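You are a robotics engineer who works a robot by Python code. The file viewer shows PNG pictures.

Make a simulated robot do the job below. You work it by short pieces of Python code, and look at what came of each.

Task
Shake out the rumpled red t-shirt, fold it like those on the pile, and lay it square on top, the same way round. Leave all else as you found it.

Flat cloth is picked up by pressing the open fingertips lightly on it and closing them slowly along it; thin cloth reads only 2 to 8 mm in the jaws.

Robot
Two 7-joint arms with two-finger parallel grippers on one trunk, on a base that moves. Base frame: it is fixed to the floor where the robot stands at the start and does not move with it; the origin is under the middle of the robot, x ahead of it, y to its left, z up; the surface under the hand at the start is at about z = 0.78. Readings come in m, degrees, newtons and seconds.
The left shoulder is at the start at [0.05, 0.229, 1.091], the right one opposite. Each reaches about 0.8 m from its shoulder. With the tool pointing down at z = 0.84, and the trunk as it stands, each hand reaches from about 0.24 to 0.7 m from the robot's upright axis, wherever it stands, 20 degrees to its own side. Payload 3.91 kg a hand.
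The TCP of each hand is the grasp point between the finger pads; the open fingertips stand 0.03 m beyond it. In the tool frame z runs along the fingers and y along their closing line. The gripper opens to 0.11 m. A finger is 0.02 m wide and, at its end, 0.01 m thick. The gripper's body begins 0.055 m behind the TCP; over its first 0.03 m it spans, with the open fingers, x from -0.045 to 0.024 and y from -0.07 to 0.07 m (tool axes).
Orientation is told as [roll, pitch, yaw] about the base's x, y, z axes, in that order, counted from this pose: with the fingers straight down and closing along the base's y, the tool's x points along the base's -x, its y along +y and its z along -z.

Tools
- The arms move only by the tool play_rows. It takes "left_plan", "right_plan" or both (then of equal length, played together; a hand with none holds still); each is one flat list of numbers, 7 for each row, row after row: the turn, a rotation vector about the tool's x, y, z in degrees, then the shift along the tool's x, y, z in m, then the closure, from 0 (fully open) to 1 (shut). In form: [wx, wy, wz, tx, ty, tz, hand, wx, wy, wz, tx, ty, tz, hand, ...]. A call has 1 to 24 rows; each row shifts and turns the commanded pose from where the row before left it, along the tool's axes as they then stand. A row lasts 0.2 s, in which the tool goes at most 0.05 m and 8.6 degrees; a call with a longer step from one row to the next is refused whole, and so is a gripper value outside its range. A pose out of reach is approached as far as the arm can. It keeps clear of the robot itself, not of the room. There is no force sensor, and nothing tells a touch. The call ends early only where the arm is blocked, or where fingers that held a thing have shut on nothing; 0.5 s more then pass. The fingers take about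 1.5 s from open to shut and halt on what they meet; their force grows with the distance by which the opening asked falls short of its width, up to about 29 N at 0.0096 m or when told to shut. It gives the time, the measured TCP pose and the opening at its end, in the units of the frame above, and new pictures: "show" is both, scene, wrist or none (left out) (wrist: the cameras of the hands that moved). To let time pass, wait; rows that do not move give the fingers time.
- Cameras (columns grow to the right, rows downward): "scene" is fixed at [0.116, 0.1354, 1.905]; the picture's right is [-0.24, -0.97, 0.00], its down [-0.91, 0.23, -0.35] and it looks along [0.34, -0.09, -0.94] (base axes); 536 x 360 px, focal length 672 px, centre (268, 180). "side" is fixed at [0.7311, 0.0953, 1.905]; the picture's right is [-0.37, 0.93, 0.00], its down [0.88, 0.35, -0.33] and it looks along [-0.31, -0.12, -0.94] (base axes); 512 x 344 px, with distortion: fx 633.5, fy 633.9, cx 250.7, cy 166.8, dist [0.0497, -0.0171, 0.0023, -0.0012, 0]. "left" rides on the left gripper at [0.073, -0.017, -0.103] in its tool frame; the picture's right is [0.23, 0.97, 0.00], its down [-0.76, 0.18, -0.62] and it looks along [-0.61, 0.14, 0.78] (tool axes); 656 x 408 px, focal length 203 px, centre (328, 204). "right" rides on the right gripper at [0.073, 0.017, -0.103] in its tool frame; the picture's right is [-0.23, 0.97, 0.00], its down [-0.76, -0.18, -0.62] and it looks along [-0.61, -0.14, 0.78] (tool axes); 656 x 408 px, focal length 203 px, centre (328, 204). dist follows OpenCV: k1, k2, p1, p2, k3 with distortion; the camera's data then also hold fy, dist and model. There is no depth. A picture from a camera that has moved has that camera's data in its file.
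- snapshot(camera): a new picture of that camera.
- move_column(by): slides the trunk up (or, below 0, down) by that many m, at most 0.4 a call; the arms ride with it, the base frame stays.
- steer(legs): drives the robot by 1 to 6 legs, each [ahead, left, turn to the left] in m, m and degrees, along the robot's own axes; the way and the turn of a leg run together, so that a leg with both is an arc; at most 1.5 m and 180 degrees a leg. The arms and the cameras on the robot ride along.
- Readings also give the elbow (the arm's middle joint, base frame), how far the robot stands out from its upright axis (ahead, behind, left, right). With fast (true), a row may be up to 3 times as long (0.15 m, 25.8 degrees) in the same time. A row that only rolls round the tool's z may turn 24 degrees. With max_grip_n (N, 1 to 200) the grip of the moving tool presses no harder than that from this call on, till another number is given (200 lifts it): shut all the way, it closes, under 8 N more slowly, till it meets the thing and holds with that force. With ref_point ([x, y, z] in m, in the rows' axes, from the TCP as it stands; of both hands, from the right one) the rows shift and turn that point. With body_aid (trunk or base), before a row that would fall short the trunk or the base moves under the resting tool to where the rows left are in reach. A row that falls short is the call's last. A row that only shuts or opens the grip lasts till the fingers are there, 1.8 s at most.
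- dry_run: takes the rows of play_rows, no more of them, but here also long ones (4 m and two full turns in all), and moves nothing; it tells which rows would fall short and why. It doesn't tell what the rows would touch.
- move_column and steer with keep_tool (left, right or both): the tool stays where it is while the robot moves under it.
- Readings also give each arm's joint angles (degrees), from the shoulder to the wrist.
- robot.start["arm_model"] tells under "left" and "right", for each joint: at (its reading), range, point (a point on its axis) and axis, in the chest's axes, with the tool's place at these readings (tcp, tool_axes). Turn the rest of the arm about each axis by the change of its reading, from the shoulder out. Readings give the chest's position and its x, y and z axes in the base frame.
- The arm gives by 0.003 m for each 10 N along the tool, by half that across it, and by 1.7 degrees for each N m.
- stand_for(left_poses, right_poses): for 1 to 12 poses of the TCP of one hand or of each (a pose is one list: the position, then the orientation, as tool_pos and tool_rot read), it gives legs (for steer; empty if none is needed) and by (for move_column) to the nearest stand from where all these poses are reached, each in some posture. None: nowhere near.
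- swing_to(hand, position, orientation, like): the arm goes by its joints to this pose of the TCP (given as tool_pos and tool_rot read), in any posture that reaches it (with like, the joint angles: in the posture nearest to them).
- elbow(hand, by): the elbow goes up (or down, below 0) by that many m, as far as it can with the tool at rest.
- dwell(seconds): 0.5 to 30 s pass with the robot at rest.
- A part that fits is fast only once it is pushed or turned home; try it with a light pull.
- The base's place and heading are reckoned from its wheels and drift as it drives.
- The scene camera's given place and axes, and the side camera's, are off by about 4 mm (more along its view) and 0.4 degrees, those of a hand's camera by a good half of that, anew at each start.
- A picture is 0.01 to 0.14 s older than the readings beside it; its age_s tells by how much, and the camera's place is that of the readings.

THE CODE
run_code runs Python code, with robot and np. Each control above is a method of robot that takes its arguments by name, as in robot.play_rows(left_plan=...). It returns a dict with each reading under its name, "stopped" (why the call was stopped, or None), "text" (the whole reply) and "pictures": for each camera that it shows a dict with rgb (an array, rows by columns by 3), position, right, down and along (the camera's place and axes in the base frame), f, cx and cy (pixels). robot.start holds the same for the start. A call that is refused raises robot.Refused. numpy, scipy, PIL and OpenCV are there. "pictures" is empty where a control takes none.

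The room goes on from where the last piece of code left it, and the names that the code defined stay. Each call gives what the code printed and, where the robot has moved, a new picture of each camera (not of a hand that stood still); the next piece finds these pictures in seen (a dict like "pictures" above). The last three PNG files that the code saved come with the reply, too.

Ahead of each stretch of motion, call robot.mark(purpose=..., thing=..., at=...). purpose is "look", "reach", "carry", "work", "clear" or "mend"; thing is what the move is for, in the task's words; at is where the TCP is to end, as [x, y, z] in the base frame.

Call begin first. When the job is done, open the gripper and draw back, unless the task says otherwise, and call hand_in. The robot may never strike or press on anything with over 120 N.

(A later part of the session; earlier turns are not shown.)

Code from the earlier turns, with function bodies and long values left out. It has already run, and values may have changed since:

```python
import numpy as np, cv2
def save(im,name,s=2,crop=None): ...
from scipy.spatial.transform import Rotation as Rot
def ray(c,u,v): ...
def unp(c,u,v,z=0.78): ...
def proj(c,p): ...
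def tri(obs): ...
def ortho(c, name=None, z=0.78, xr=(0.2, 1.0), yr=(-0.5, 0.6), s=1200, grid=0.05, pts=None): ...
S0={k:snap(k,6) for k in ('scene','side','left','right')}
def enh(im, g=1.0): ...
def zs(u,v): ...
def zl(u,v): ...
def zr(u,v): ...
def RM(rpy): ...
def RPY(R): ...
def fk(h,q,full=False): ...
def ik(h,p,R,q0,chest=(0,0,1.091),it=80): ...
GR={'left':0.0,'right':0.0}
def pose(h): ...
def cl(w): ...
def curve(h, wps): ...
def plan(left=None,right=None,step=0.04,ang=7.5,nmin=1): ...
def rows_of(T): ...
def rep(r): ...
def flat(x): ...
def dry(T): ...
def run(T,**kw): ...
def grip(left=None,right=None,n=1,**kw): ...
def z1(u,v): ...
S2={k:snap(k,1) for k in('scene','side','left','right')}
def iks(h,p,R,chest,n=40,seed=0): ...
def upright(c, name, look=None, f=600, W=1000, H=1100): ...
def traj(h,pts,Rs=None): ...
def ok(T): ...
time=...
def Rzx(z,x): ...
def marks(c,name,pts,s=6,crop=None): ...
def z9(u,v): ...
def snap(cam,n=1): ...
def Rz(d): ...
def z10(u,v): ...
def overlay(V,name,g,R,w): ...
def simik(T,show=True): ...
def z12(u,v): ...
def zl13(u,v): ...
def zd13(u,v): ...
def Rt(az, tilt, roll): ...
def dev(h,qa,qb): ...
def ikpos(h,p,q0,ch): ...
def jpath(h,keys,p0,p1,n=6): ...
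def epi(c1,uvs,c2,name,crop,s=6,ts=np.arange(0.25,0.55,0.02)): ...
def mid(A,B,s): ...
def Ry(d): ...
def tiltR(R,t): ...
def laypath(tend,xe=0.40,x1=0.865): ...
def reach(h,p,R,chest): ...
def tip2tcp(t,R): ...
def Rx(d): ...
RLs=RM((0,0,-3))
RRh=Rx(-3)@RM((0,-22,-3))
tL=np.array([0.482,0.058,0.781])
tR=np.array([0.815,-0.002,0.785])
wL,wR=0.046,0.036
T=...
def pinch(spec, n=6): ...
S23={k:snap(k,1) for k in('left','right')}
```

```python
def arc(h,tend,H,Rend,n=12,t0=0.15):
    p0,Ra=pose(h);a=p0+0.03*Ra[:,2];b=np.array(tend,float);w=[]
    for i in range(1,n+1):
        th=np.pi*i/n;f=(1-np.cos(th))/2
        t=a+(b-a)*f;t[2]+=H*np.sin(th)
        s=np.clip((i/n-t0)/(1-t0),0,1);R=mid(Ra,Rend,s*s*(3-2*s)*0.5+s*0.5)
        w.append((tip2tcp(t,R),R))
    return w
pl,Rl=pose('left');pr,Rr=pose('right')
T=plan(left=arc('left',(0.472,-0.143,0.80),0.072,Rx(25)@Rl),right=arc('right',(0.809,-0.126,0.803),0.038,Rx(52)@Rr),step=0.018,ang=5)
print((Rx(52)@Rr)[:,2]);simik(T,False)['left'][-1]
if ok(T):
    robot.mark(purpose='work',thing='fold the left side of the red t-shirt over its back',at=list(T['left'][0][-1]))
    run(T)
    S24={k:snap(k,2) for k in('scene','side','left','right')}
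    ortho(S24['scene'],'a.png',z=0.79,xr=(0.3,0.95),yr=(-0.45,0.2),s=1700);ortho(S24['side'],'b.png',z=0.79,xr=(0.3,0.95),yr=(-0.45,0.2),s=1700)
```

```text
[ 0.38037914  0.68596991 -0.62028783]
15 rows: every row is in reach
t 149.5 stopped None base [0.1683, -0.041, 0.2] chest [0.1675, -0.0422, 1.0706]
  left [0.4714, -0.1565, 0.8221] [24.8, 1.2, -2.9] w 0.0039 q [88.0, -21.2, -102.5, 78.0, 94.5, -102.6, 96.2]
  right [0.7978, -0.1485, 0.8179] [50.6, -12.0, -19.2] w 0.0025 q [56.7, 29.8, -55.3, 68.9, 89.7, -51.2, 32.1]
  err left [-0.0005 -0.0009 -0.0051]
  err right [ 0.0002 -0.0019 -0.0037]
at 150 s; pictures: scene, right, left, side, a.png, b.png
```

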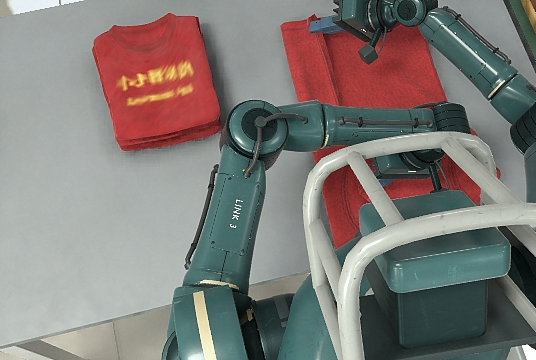

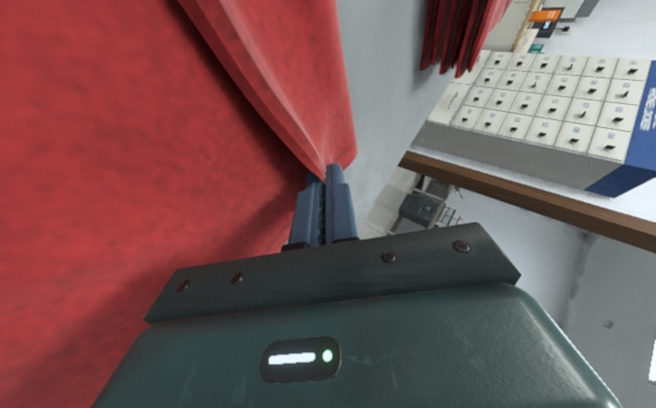

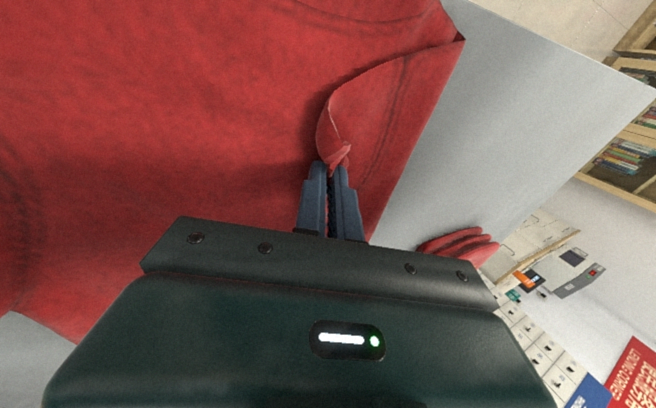

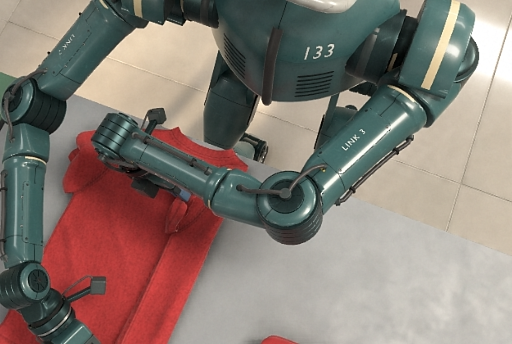

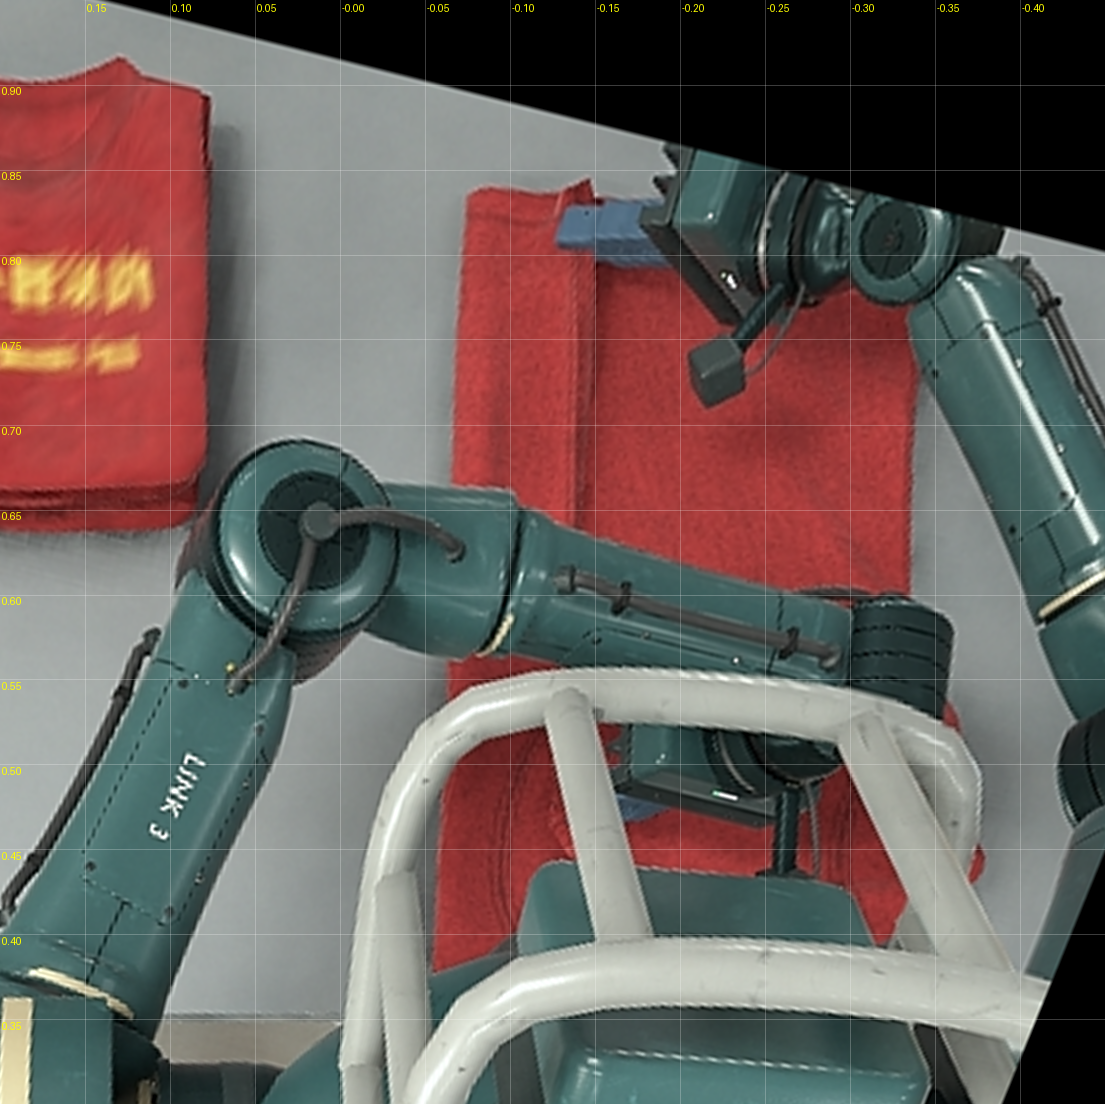

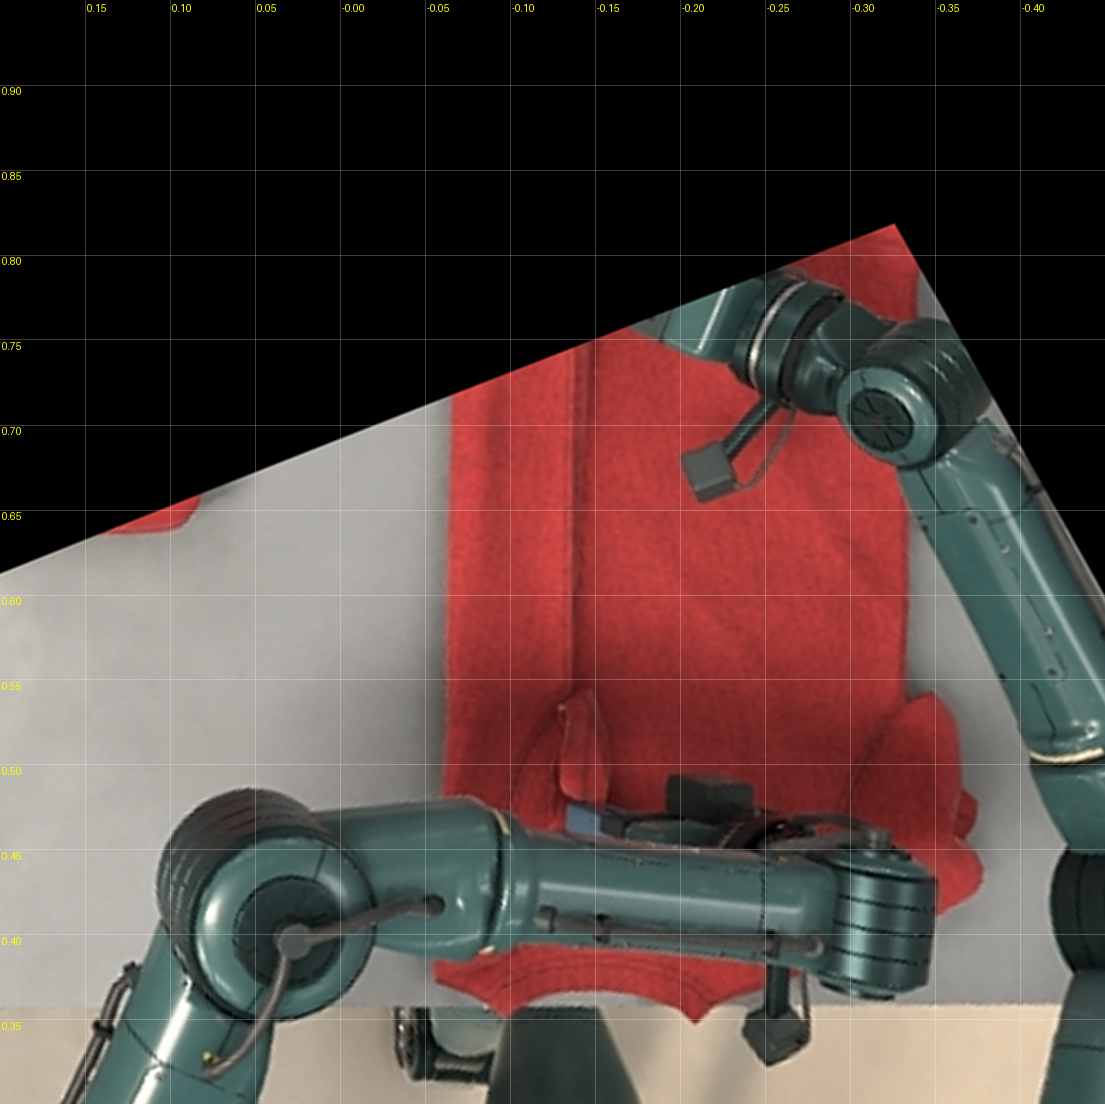

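```python
pl,Rl=pose('left');pr,Rr=pose('right')
robot.mark(purpose='clear',thing='folded left side of the red t-shirt',at=list(pl+[0,-0.02,0.07]))
T={}
for h,p0,R in(('left',pl,Rl),('right',pr,Rr)):
    z=R[:,2];up=np.array([0,0,1.])
    pts=[p0,p0+0.003*up,p0+0.005*up,p0+0.006*up,p0+0.006*up-0.012*z,p0+0.008*up-0.03*z,p0+0.02*up-0.05*z,p0+0.04*up-0.06*z]
    T[h]=(np.array(pts),np.array([R]*len(pts)),np.array([1,cl(0.012),cl(0.02),cl(0.022),cl(0.022),cl(0.024),cl(0.028),cl(0.03)]))
run(T);time.sleep(1)
S25={k:snap(k,2) for k in('scene','side','left','right')}
ortho(S25['side'],'b.png',z=0.79,xr=(0.3,0.95),yr=(-0.45,0.2),s=1700)
print('legs',unp(S0['scene'],447,281,0).round(3),unp(S0['scene'],483,269,0).round(3))
print('toe',unp(S2['side'],343,192,0.03).round(3),unp(S2['side'],328,185,0.03).round(3),unp(S2['side'],360,160,0.03).round(3))
print('knee',[unp(S0['side'],377,165,z).round(3) for z in(0.3,0.4,0.5)],[unp(S0['side'],352,186,z).round(3) for z in(0.3,0.4,0.5)])
```

```text
t 151.3 stopped None base [0.1683, -0.041, 0.2] chest [0.1674, -0.0422, 1.0714]
  left [0.4718, -0.1747, 0.8809] [24.9, 1.2, -2.9] w 0.0283 q [86.0, -23.5, -90.1, 74.5, 89.6, -115.2, 95.5]
  right [0.7787, -0.1825, 0.8687] [50.4, -12.0, -19.2] w 0.0277 q [58.8, 38.0, -54.2, 78.5, 91.8, -55.2, 37.2]
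  err left [ 0.0005  0.007  -0.0357]
  err right [ 0.0036  0.0072 -0.0265]
legs [ 0.386 -0.462  0.   ] [ 0.394 -0.574  0.   ]
toe [0.095 0.15  0.03 ] [0.091 0.099 0.03 ] [-0.024  0.165  0.03 ]
knee [array([0.081, 0.202, 0.3  ]), array([0.122, 0.195, 0.4  ]), array([0.162, 0.189, 0.5  ])] [array([0.162, 0.159, 0.3  ]), array([0.197, 0.155, 0.4  ]), array([0.233, 0.151, 0.5  ])]
at 151 s; pictures: scene, right, left, side, b.png
```

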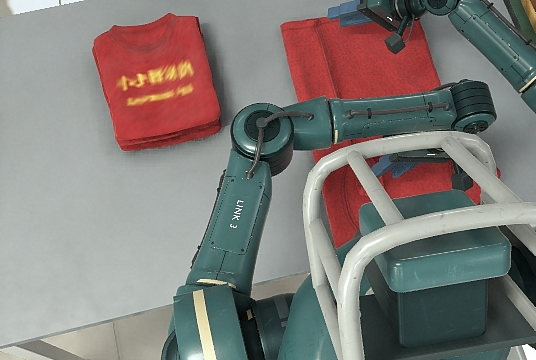

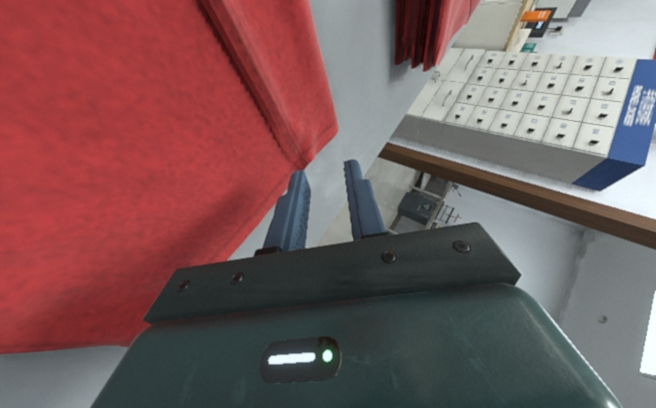

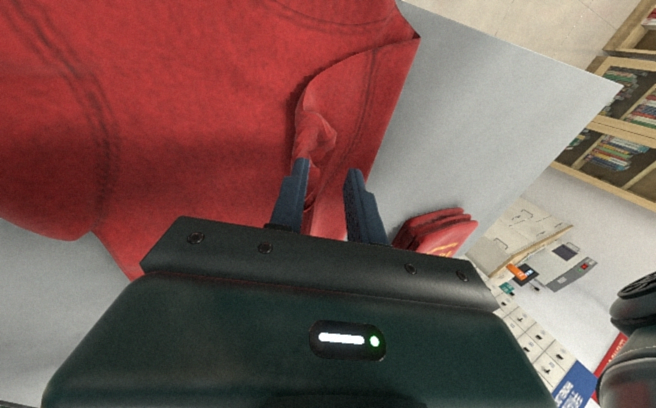

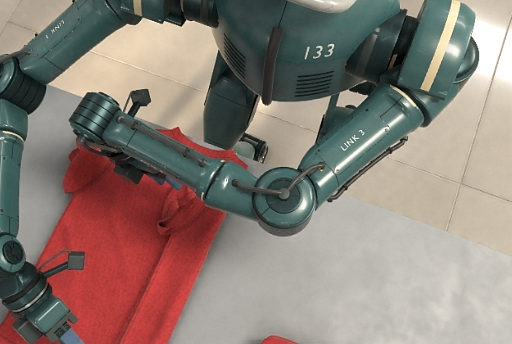

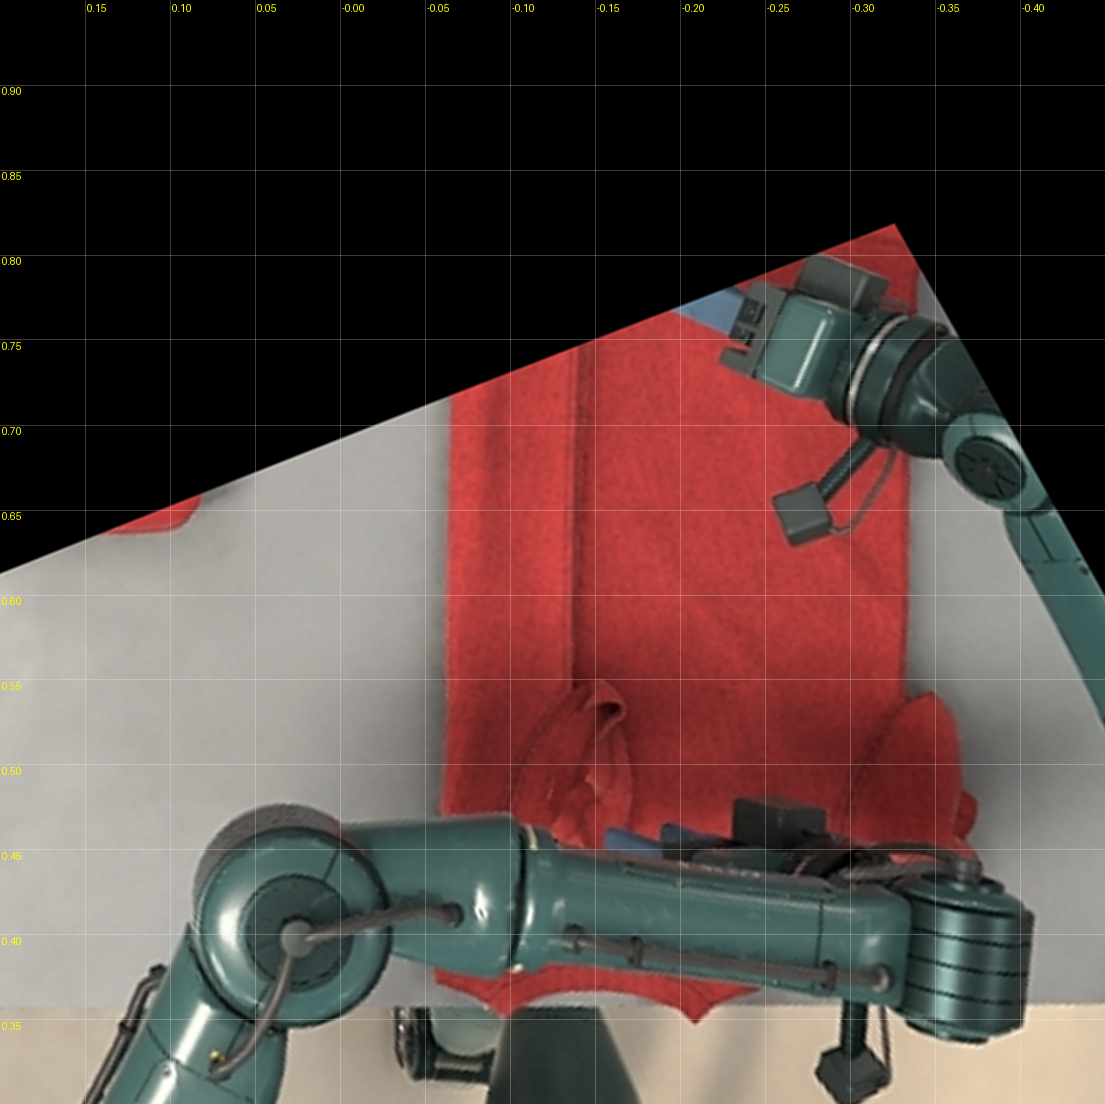

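```python
S25={k:snap(k,3) for k in('scene','side','left','right')}
save(S25['left']['rgb'],'a.png',6,(260,40,430,250));save(S25['side']['rgb'],'b.png',10,(140,160,240,260))
def reachW(h,p,R,base,cz):
    Q=Rz(-base[2]);return reach(h,Q@(np.array(p)-[base[0],base[1],0]),Q@R,(0,0,cz))
for base in [(0.16,-0.26,-10),(0.16,-0.24,-10),(0.165,-0.25,-5)]:
    print(base)
    Rh=Rx(3)@RM((0,-22,-3))
    print('  L hem',reachW('left',tip2tcp((0.80,-0.34,0.785),Rh),Rh,base,1.074),reachW('left',(0.795,-0.19,0.82),Rx(-52)@Rh,base,1.074))
    print('  R slv',reachW('right',(0.47,-0.36,0.815),RM((0,0,-3)),base,1.074),reachW('right',(0.48,-0.16,0.83),Rx(-12)@RM((0,0,-3)),base,1.074))
```

```text
(0.16, -0.26, -10)
  L hem (array([  90.,    2., -110.,   53.,   80.,  -66.,   63.]), 0.0) (array([ 69.,  47., -84.,  79., 110., -31.,  29.]), 0.0)
  R slv (array([  94.,   23., -108.,  121.,   85.,  -74.,   91.]), 0.0) (array([ 87., -20., -98.,  81.,  88., -95.,  95.]), 0.004)
(0.16, -0.24, -10)
  L hem (array([  89.,   -3., -109.,   47.,   81.,  -66.,   62.]), 0.0) (array([ 70.,  45., -85.,  79., 107., -30.,  33.]), 0.0)
  R slv (array([  95.,   27., -109.,  122.,   84.,  -74.,   89.]), 0.0) (array([  94.,  -18., -104.,   86.,   96.,  -87.,   96.]), 0.0)
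(0.165, -0.25, -5)
  L hem (array([  88.,   -9., -109.,   41.,   82.,  -66.,   57.]), 0.0) (array([ 70.,  38., -83.,  75., 108., -33.,  30.]), 0.0)
  R slv (array([  95.,   31., -109.,  127.,   83.,  -74.,   94.]), 0.0) (array([  94.,  -15., -104.,   89.,   96.,  -87.,  100.]), 0.0)
at 151 s; pictures: a.png, b.png
```

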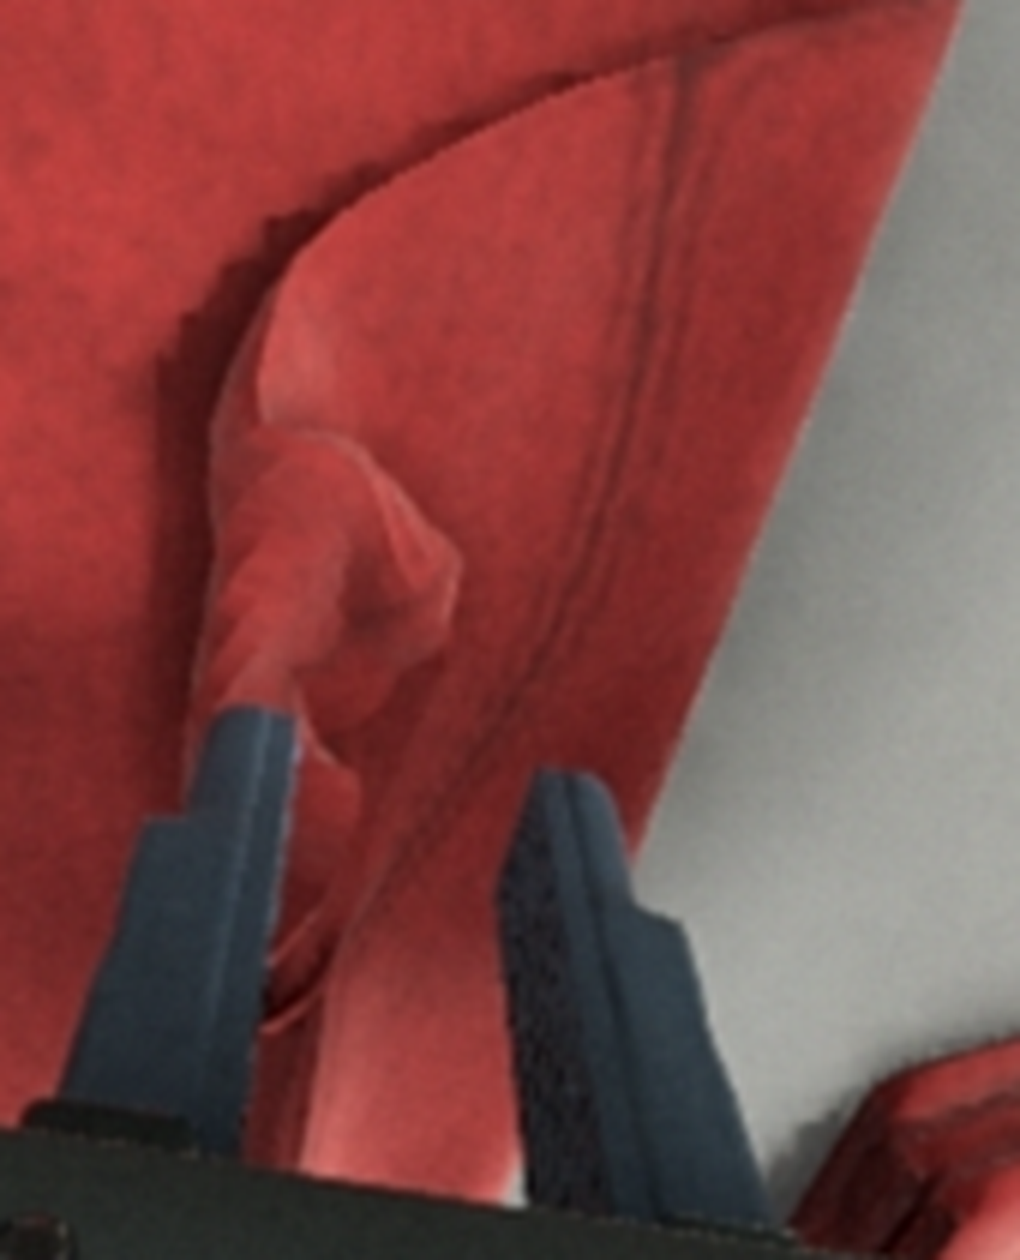

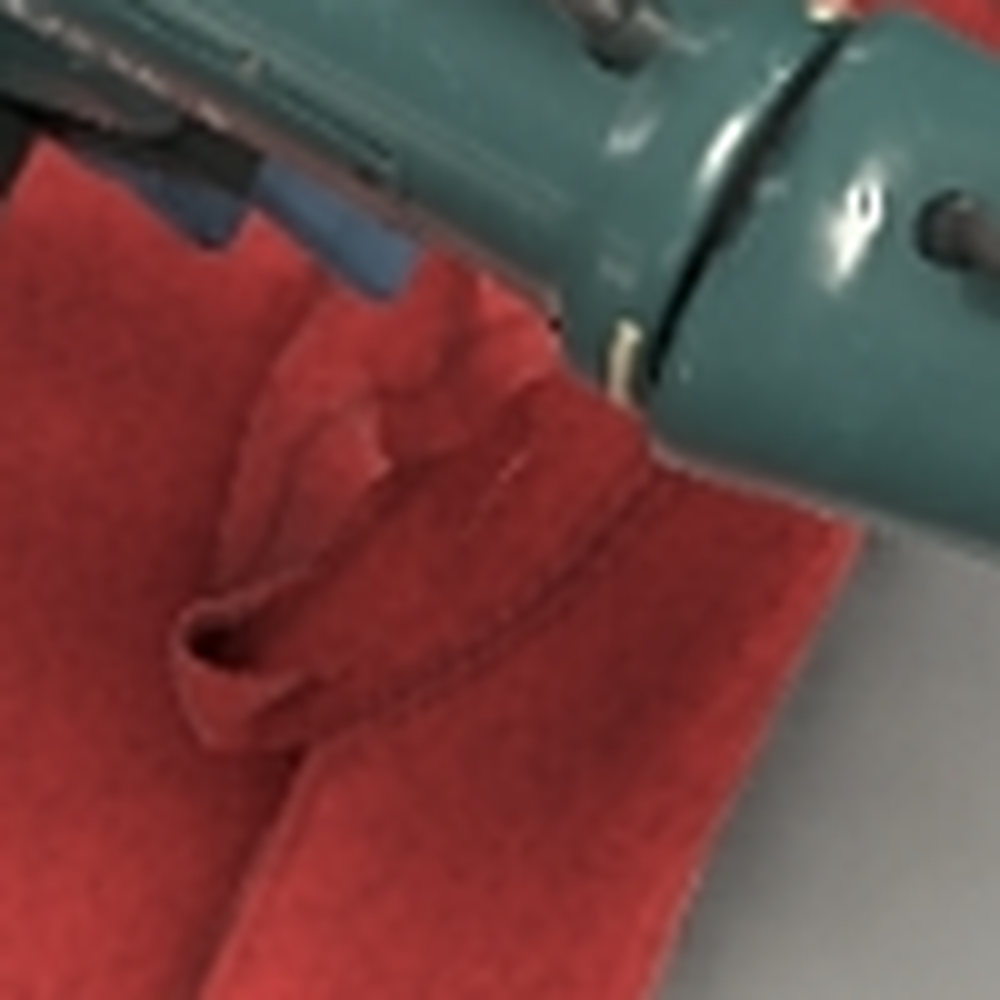

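```python
l25,d25=S25['left'],S25['side']
def a25(u,v):return (l25,260+u/6-.5,40+v/6-.5)
def b25(u,v):return (d25,140+u/10-.5,160+v/10-.5)
for n,o in dict(corner=[a25(455,565),b25(555,345)],c2=[a25(455,565),b25(385,465)],c3=[a25(355,795),b25(385,465)],top=[a25(320,432),b25(480,280)],under=[a25(265,1025),b25(190,630)]).items():
    p,e=tri(o);print(n,p.round(3),e)
pl,Rl=pose('left');pr,Rr=pose('right')
RLh=Rx(3)@RM((0,-22,2));RRs=RM((0,0,-3))
T=plan(left=[((0.50,-0.08,0.93),mid(Rl,RLh,0.5)),((0.66,0.02,0.93),RLh),((0.76,-0.04,0.905),RLh,cl(0.036))],
       right=[((0.70,-0.26,0.91),mid(Rr,RRs,0.3)),((0.56,-0.25,0.92),mid(Rr,RRs,0.8)),((0.475,-0.15,0.885),RRs,cl(0.04))],step=0.04)
if ok(T):
    robot.mark(purpose='reach',thing='crumpled left cuff of the red t-shirt',at=[0.475,-0.15,0.885])
    run(T)
    S26={k:snap(k,3) for k in('scene','side','left','right')}
    save(S26['right']['rgb'],'a.png',5,(220,20,440,230))
    ortho(S26['right'],'b.png',z=0.80,xr=(0.38,0.60),yr=(-0.28,-0.04),s=4500,grid=0.02)
```

```text
corner [ 0.464 -0.126  0.796] [0.0035, 0.0035]
c2 [ 0.48  -0.136  0.792] [0.0152, 0.0152]
c3 [ 0.498 -0.144  0.809] [0.0038, 0.0038]
top [ 0.451 -0.146  0.778] [0.0013, 0.0013]
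under [ 0.539 -0.16   0.819] [0.0023, 0.0023]
12 rows: every row is in reach
t 154.5 stopped None base [0.1683, -0.041, 0.2] chest [0.1675, -0.0425, 1.0727]
  left [0.7596, -0.0394, 0.9044] [3.5, -21.9, 0.5] w 0.0342 q [95.2, 6.2, -97.0, 67.8, 76.0, -79.2, 65.0]
  right [0.475, -0.1502, 0.8847] [-0.3, -0.3, -2.7] w 0.0409 q [77.1, 37.6, -76.6, 132.2, 85.7, -101.1, 95.7]
  err left [-0.0004  0.0006 -0.0006]
  err right [ 0.     -0.0002 -0.0003]
at 154 s; pictures: scene, right, left, side, a.png, b.png
```

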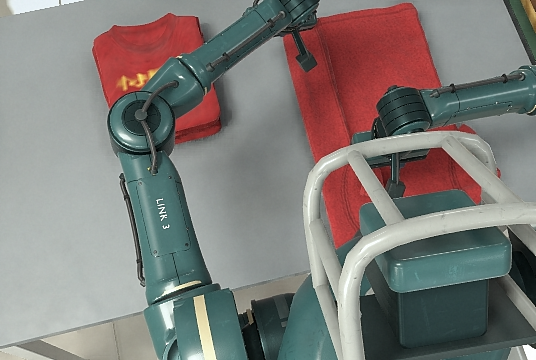

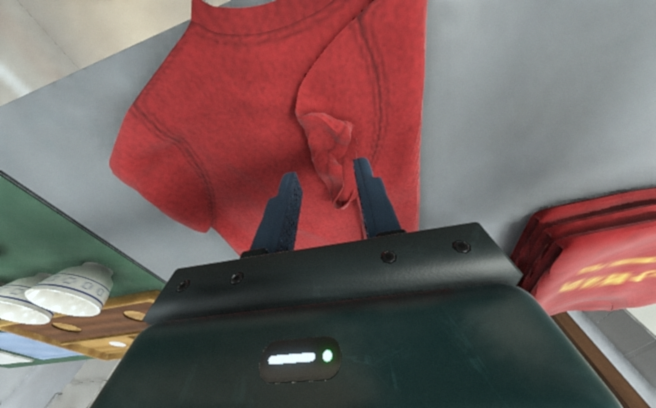

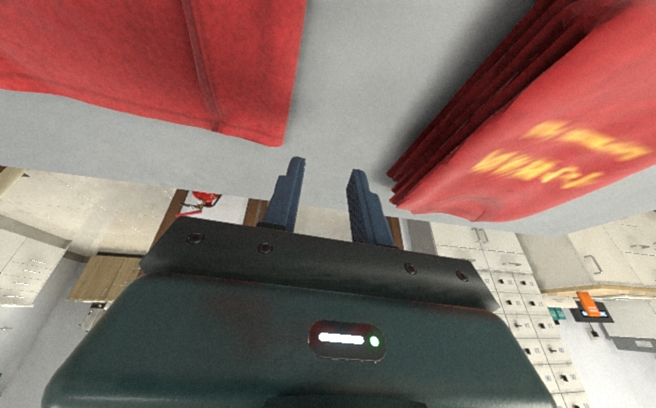

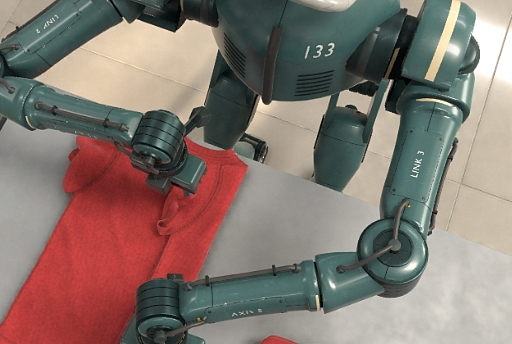

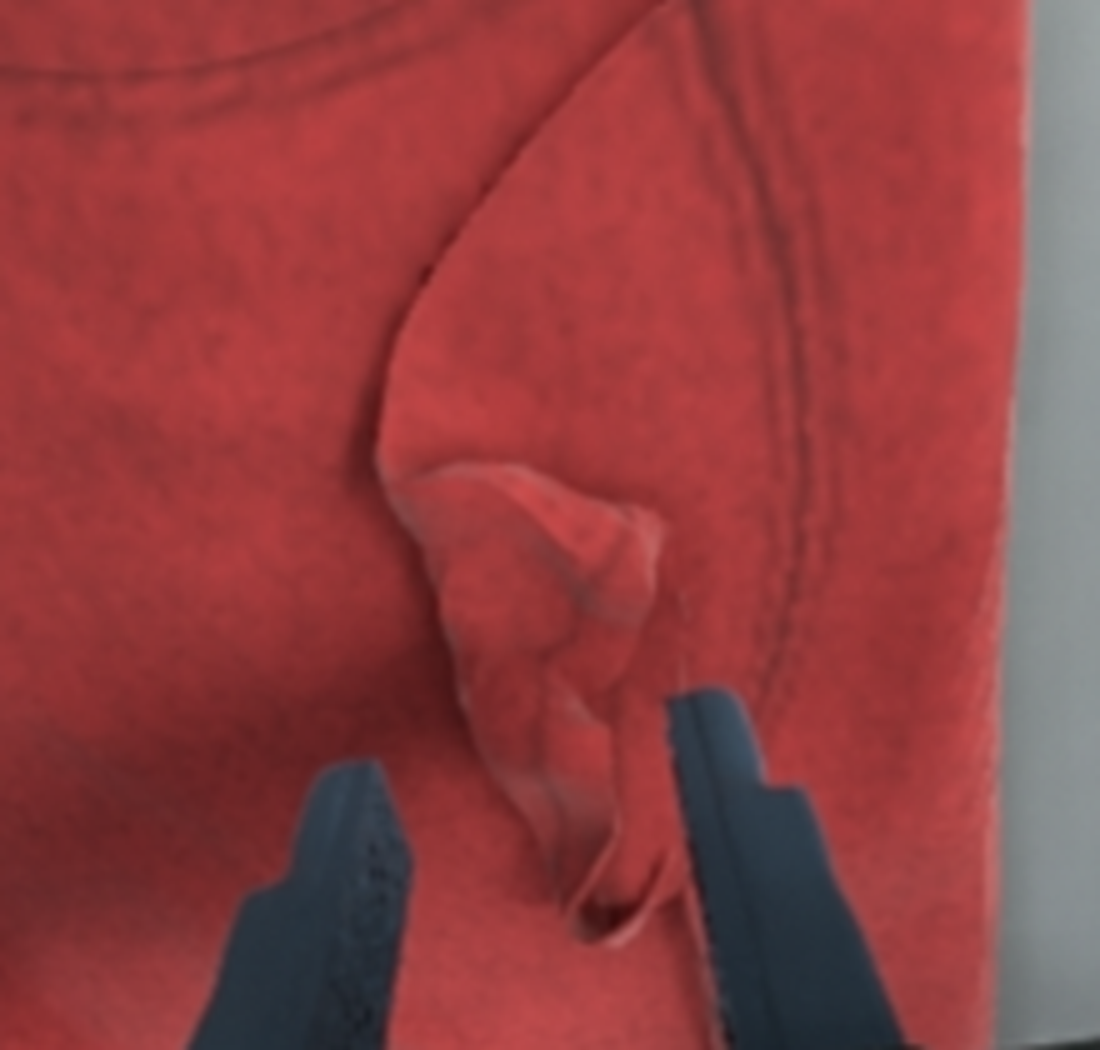

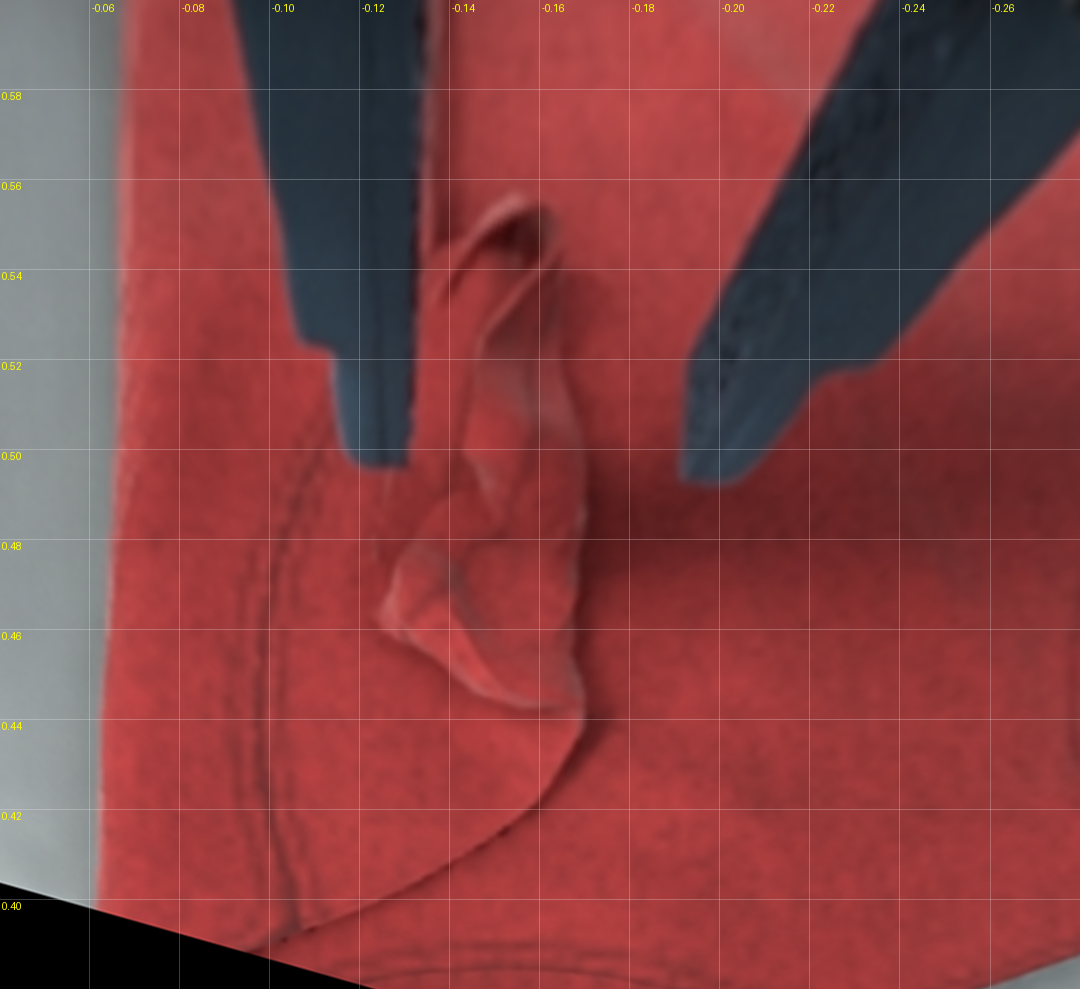

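```python
print(tri([a25(455,565),(S26['right'],220+665/5-.5,20+525/5-.5)]),tri([a25(320,432),(S26['right'],220+490/5-.5,20+463/5-.5)]))
R=RM((0,0,-3))
T=plan(right=[((0.470,-0.106,0.85),R,1.0),((0.470,-0.103,0.8215),R),((0.472,-0.15,0.8205),R),((0.476,-0.215,0.8185),R),((0.477,-0.225,0.845),R,cl(0.02)),((0.475,-0.17,0.89),R,cl(0.046))],step=0.016)
if ok(T):
    robot.mark(purpose='work',thing='left cuff of the red t-shirt: stroke it flat',at=[0.476,-0.215,0.8185])
    run(T)
    S27={k:snap(k,2) for k in('side','right')}
    ortho(S27['right'],'b.png',z=0.79,xr=(0.36,0.60),yr=(-0.42,-0.02),s=3200,grid=0.02)
```

```text
(array([ 0.46836487, -0.12346679,  0.78734061]), [0.0013, 0.0013]) (array([ 0.4478399 , -0.15211152,  0.78895525]), [0.0009, 0.0009])
19 rows: every row is in reach
t 158.7 stopped None base [0.1683, -0.041, 0.2] chest [0.1674, -0.0425, 1.0722]
  left [0.7593, -0.0399, 0.9048] [3.5, -21.9, 0.6] w 0.0342 q [95.3, 6.2, -97.0, 67.9, 76.0, -79.2, 65.1]
  right [0.475, -0.17, 0.8904] [0.3, 0.5, -3.1] w 0.0459 q [78.7, 42.5, -76.5, 133.5, 88.4, -99.7, 93.0]
  err right [0.     0.     0.0004]
at 159 s; pictures: scene, right, side, b.png
```

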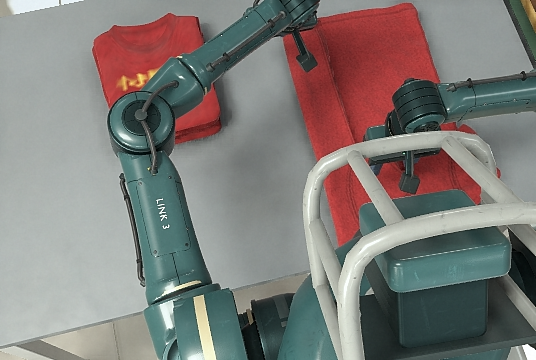

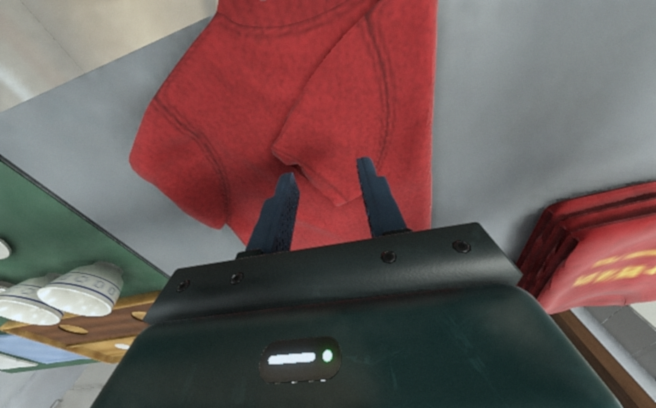

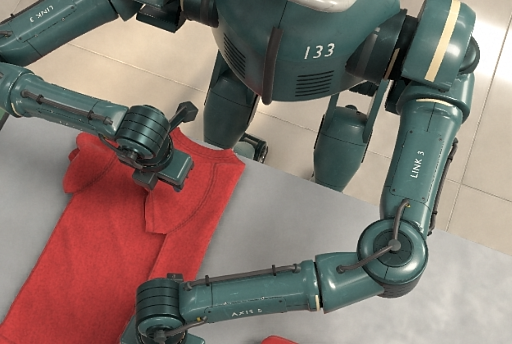

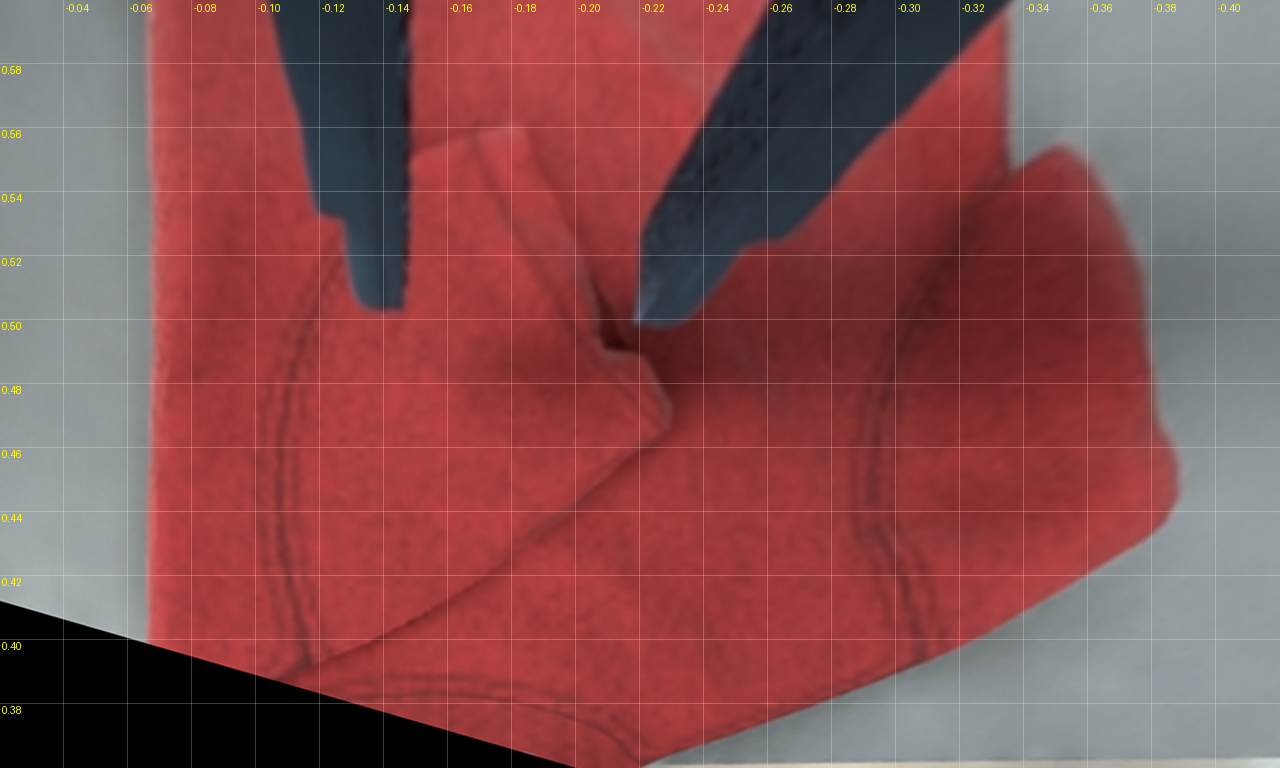

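```python
robot.mark(purpose='reach',thing='right sleeve and right hem corner of the red t-shirt',at=[0.79,-0.335,0.89])
r=robot.steer(legs=[[0.004,-0.205,-6]]);rep(r);print(r['stopped'])
S28={k:snap(k,3) for k in('scene','side','left','right')}
save(S28['right']['rgb'],'a.png',4,(220,20,520,250))
ortho(S28['right'],'b.png',z=0.795,xr=(0.36,0.60),yr=(-0.46,-0.14),s=3600,grid=0.02)
ortho(S28['left'],'c.png',z=0.785,xr=(0.68,0.92),yr=(-0.42,-0.04),s=3200,grid=0.02)
```

```text
t 161.1 stopped None base [0.16, -0.2527, -5.7] chest [0.1599, -0.2508, 1.0721]
  left [0.7489, -0.3091, 0.9047] [3.5, -21.9, -5.3] w 0.0342 q [95.3, 6.2, -97.0, 67.9, 76.0, -79.3, 65.1]
  right [0.453, -0.4096, 0.8902] [0.3, 0.5, -8.9] w 0.0459 q [78.6, 42.6, -76.5, 133.5, 88.3, -99.6, 92.8]
None
at 161 s; pictures: scene, right, left, side, a.png, b.png, c.png
```

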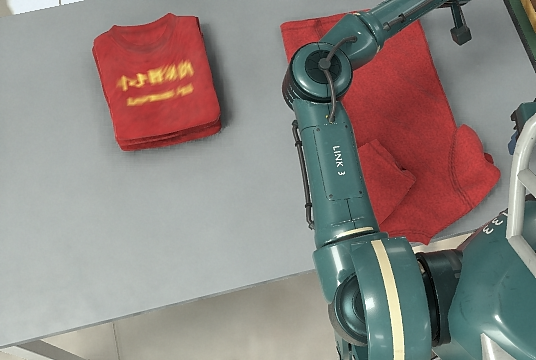

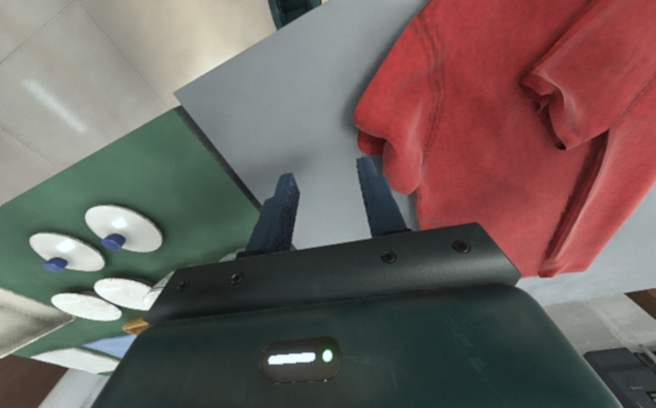

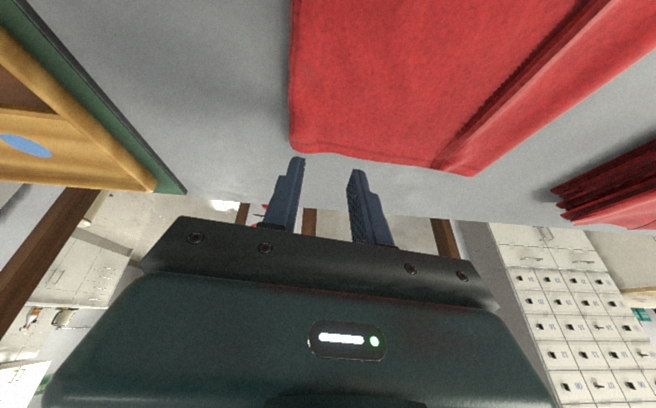

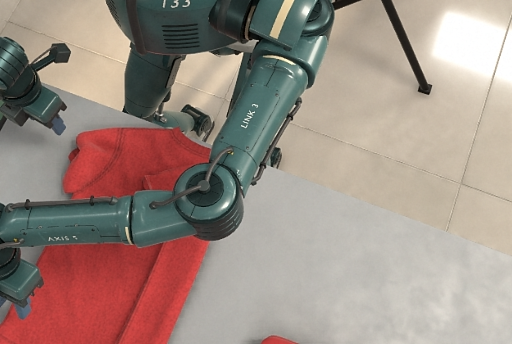

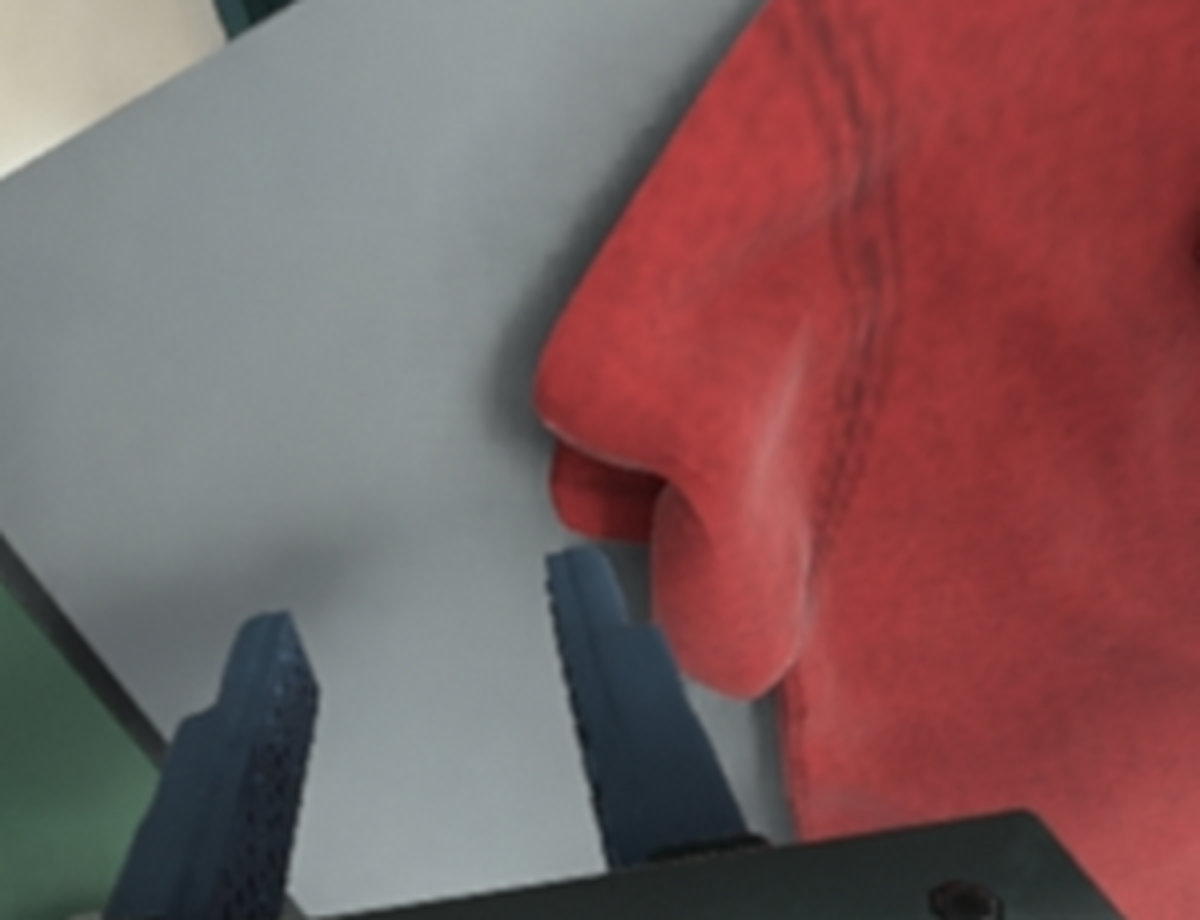

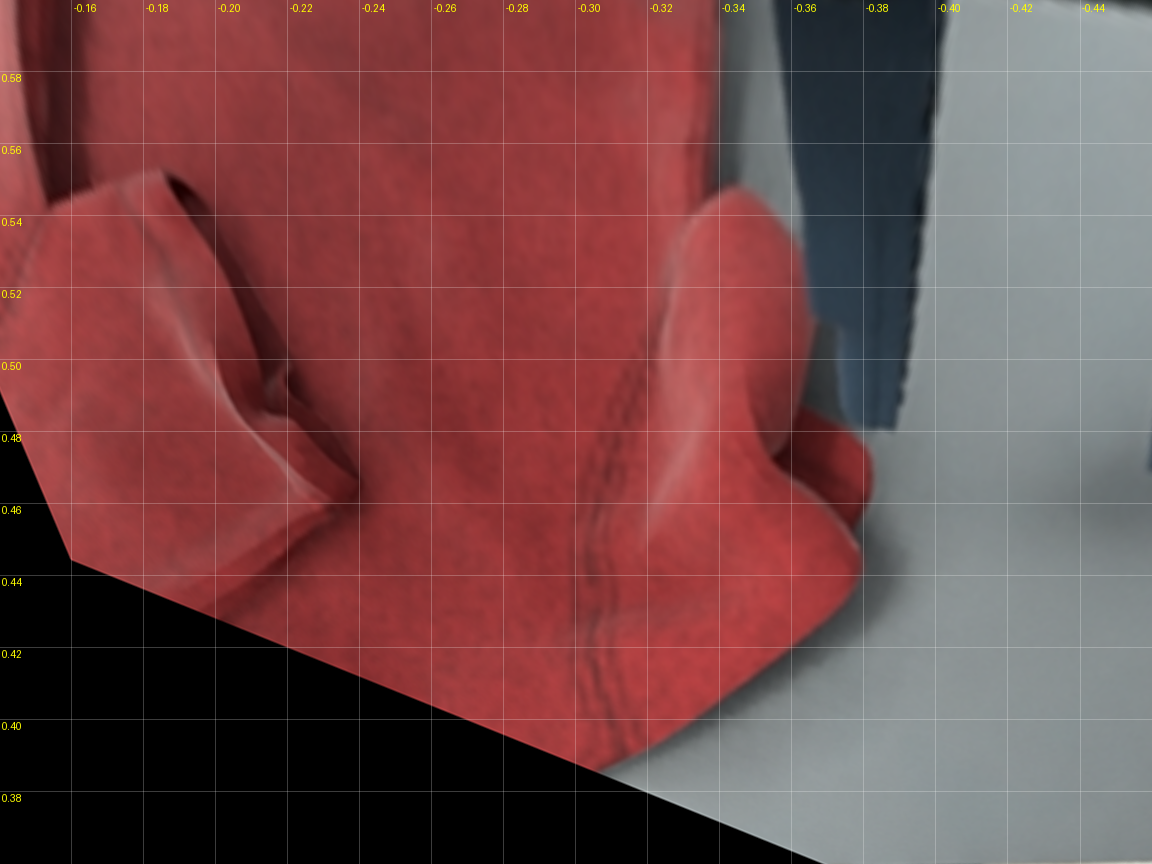

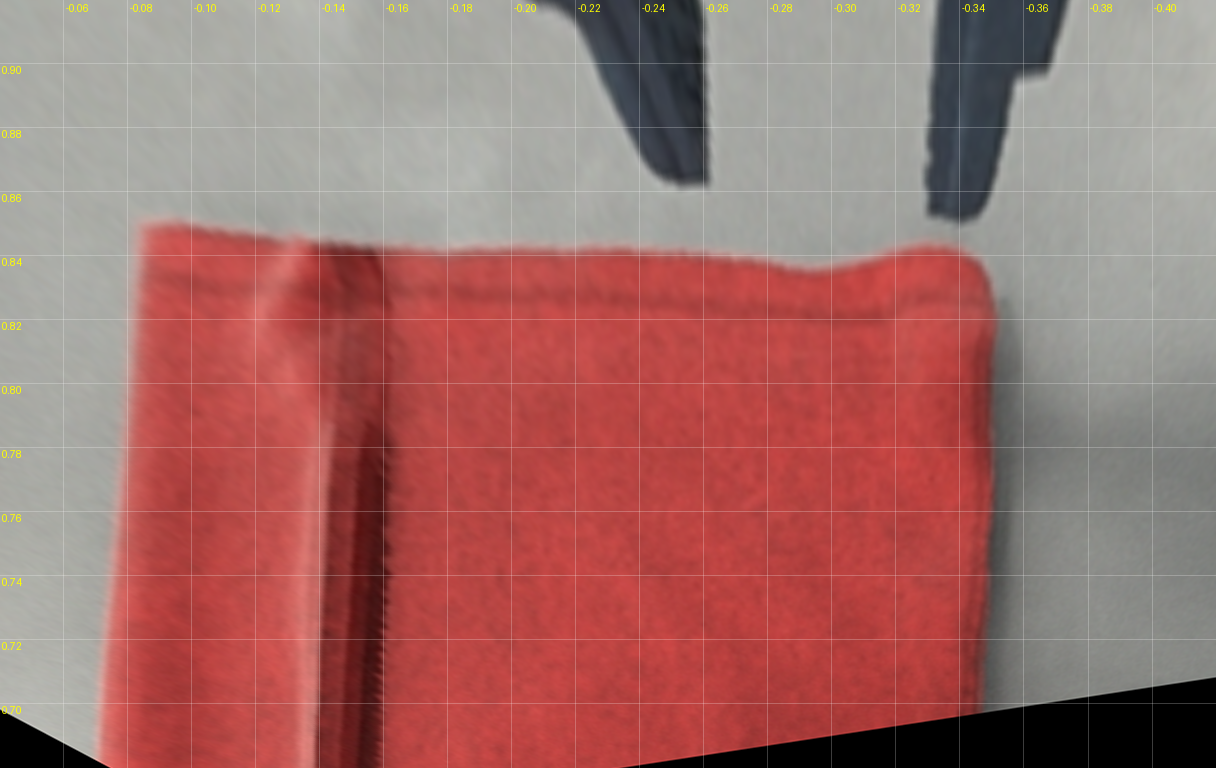

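```python
S28={k:snap(k,5) for k in('scene','side','left','right')}
def zoom(c,name,crop,s,gain=2.2):
    x0,y0,x1,y1=crop;a=c['rgb'][y0:y1,x0:x1].astype(float)
    m=a[...,0]>a[...,1]*1.6;l=a[...,0]*0.5+a[...,1];mu=l[m].mean()
    g=np.clip(128+(l-mu)*gain,0,255);o=np.where(m[...,None],np.stack([g,g*0.85,g*0.8],-1),a*0.6).astype(np.uint8)
    save(o,name,s)
zoom(S28['right'],'a.png',(340,50,450,210),7);zoom(S28['side'],'b.png',(50,115,135,205),12);zoom(S28['scene'],'c.png',(435,115,515,215),11)
```

```text
at 161 s; pictures: a.png, b.png, c.png
```

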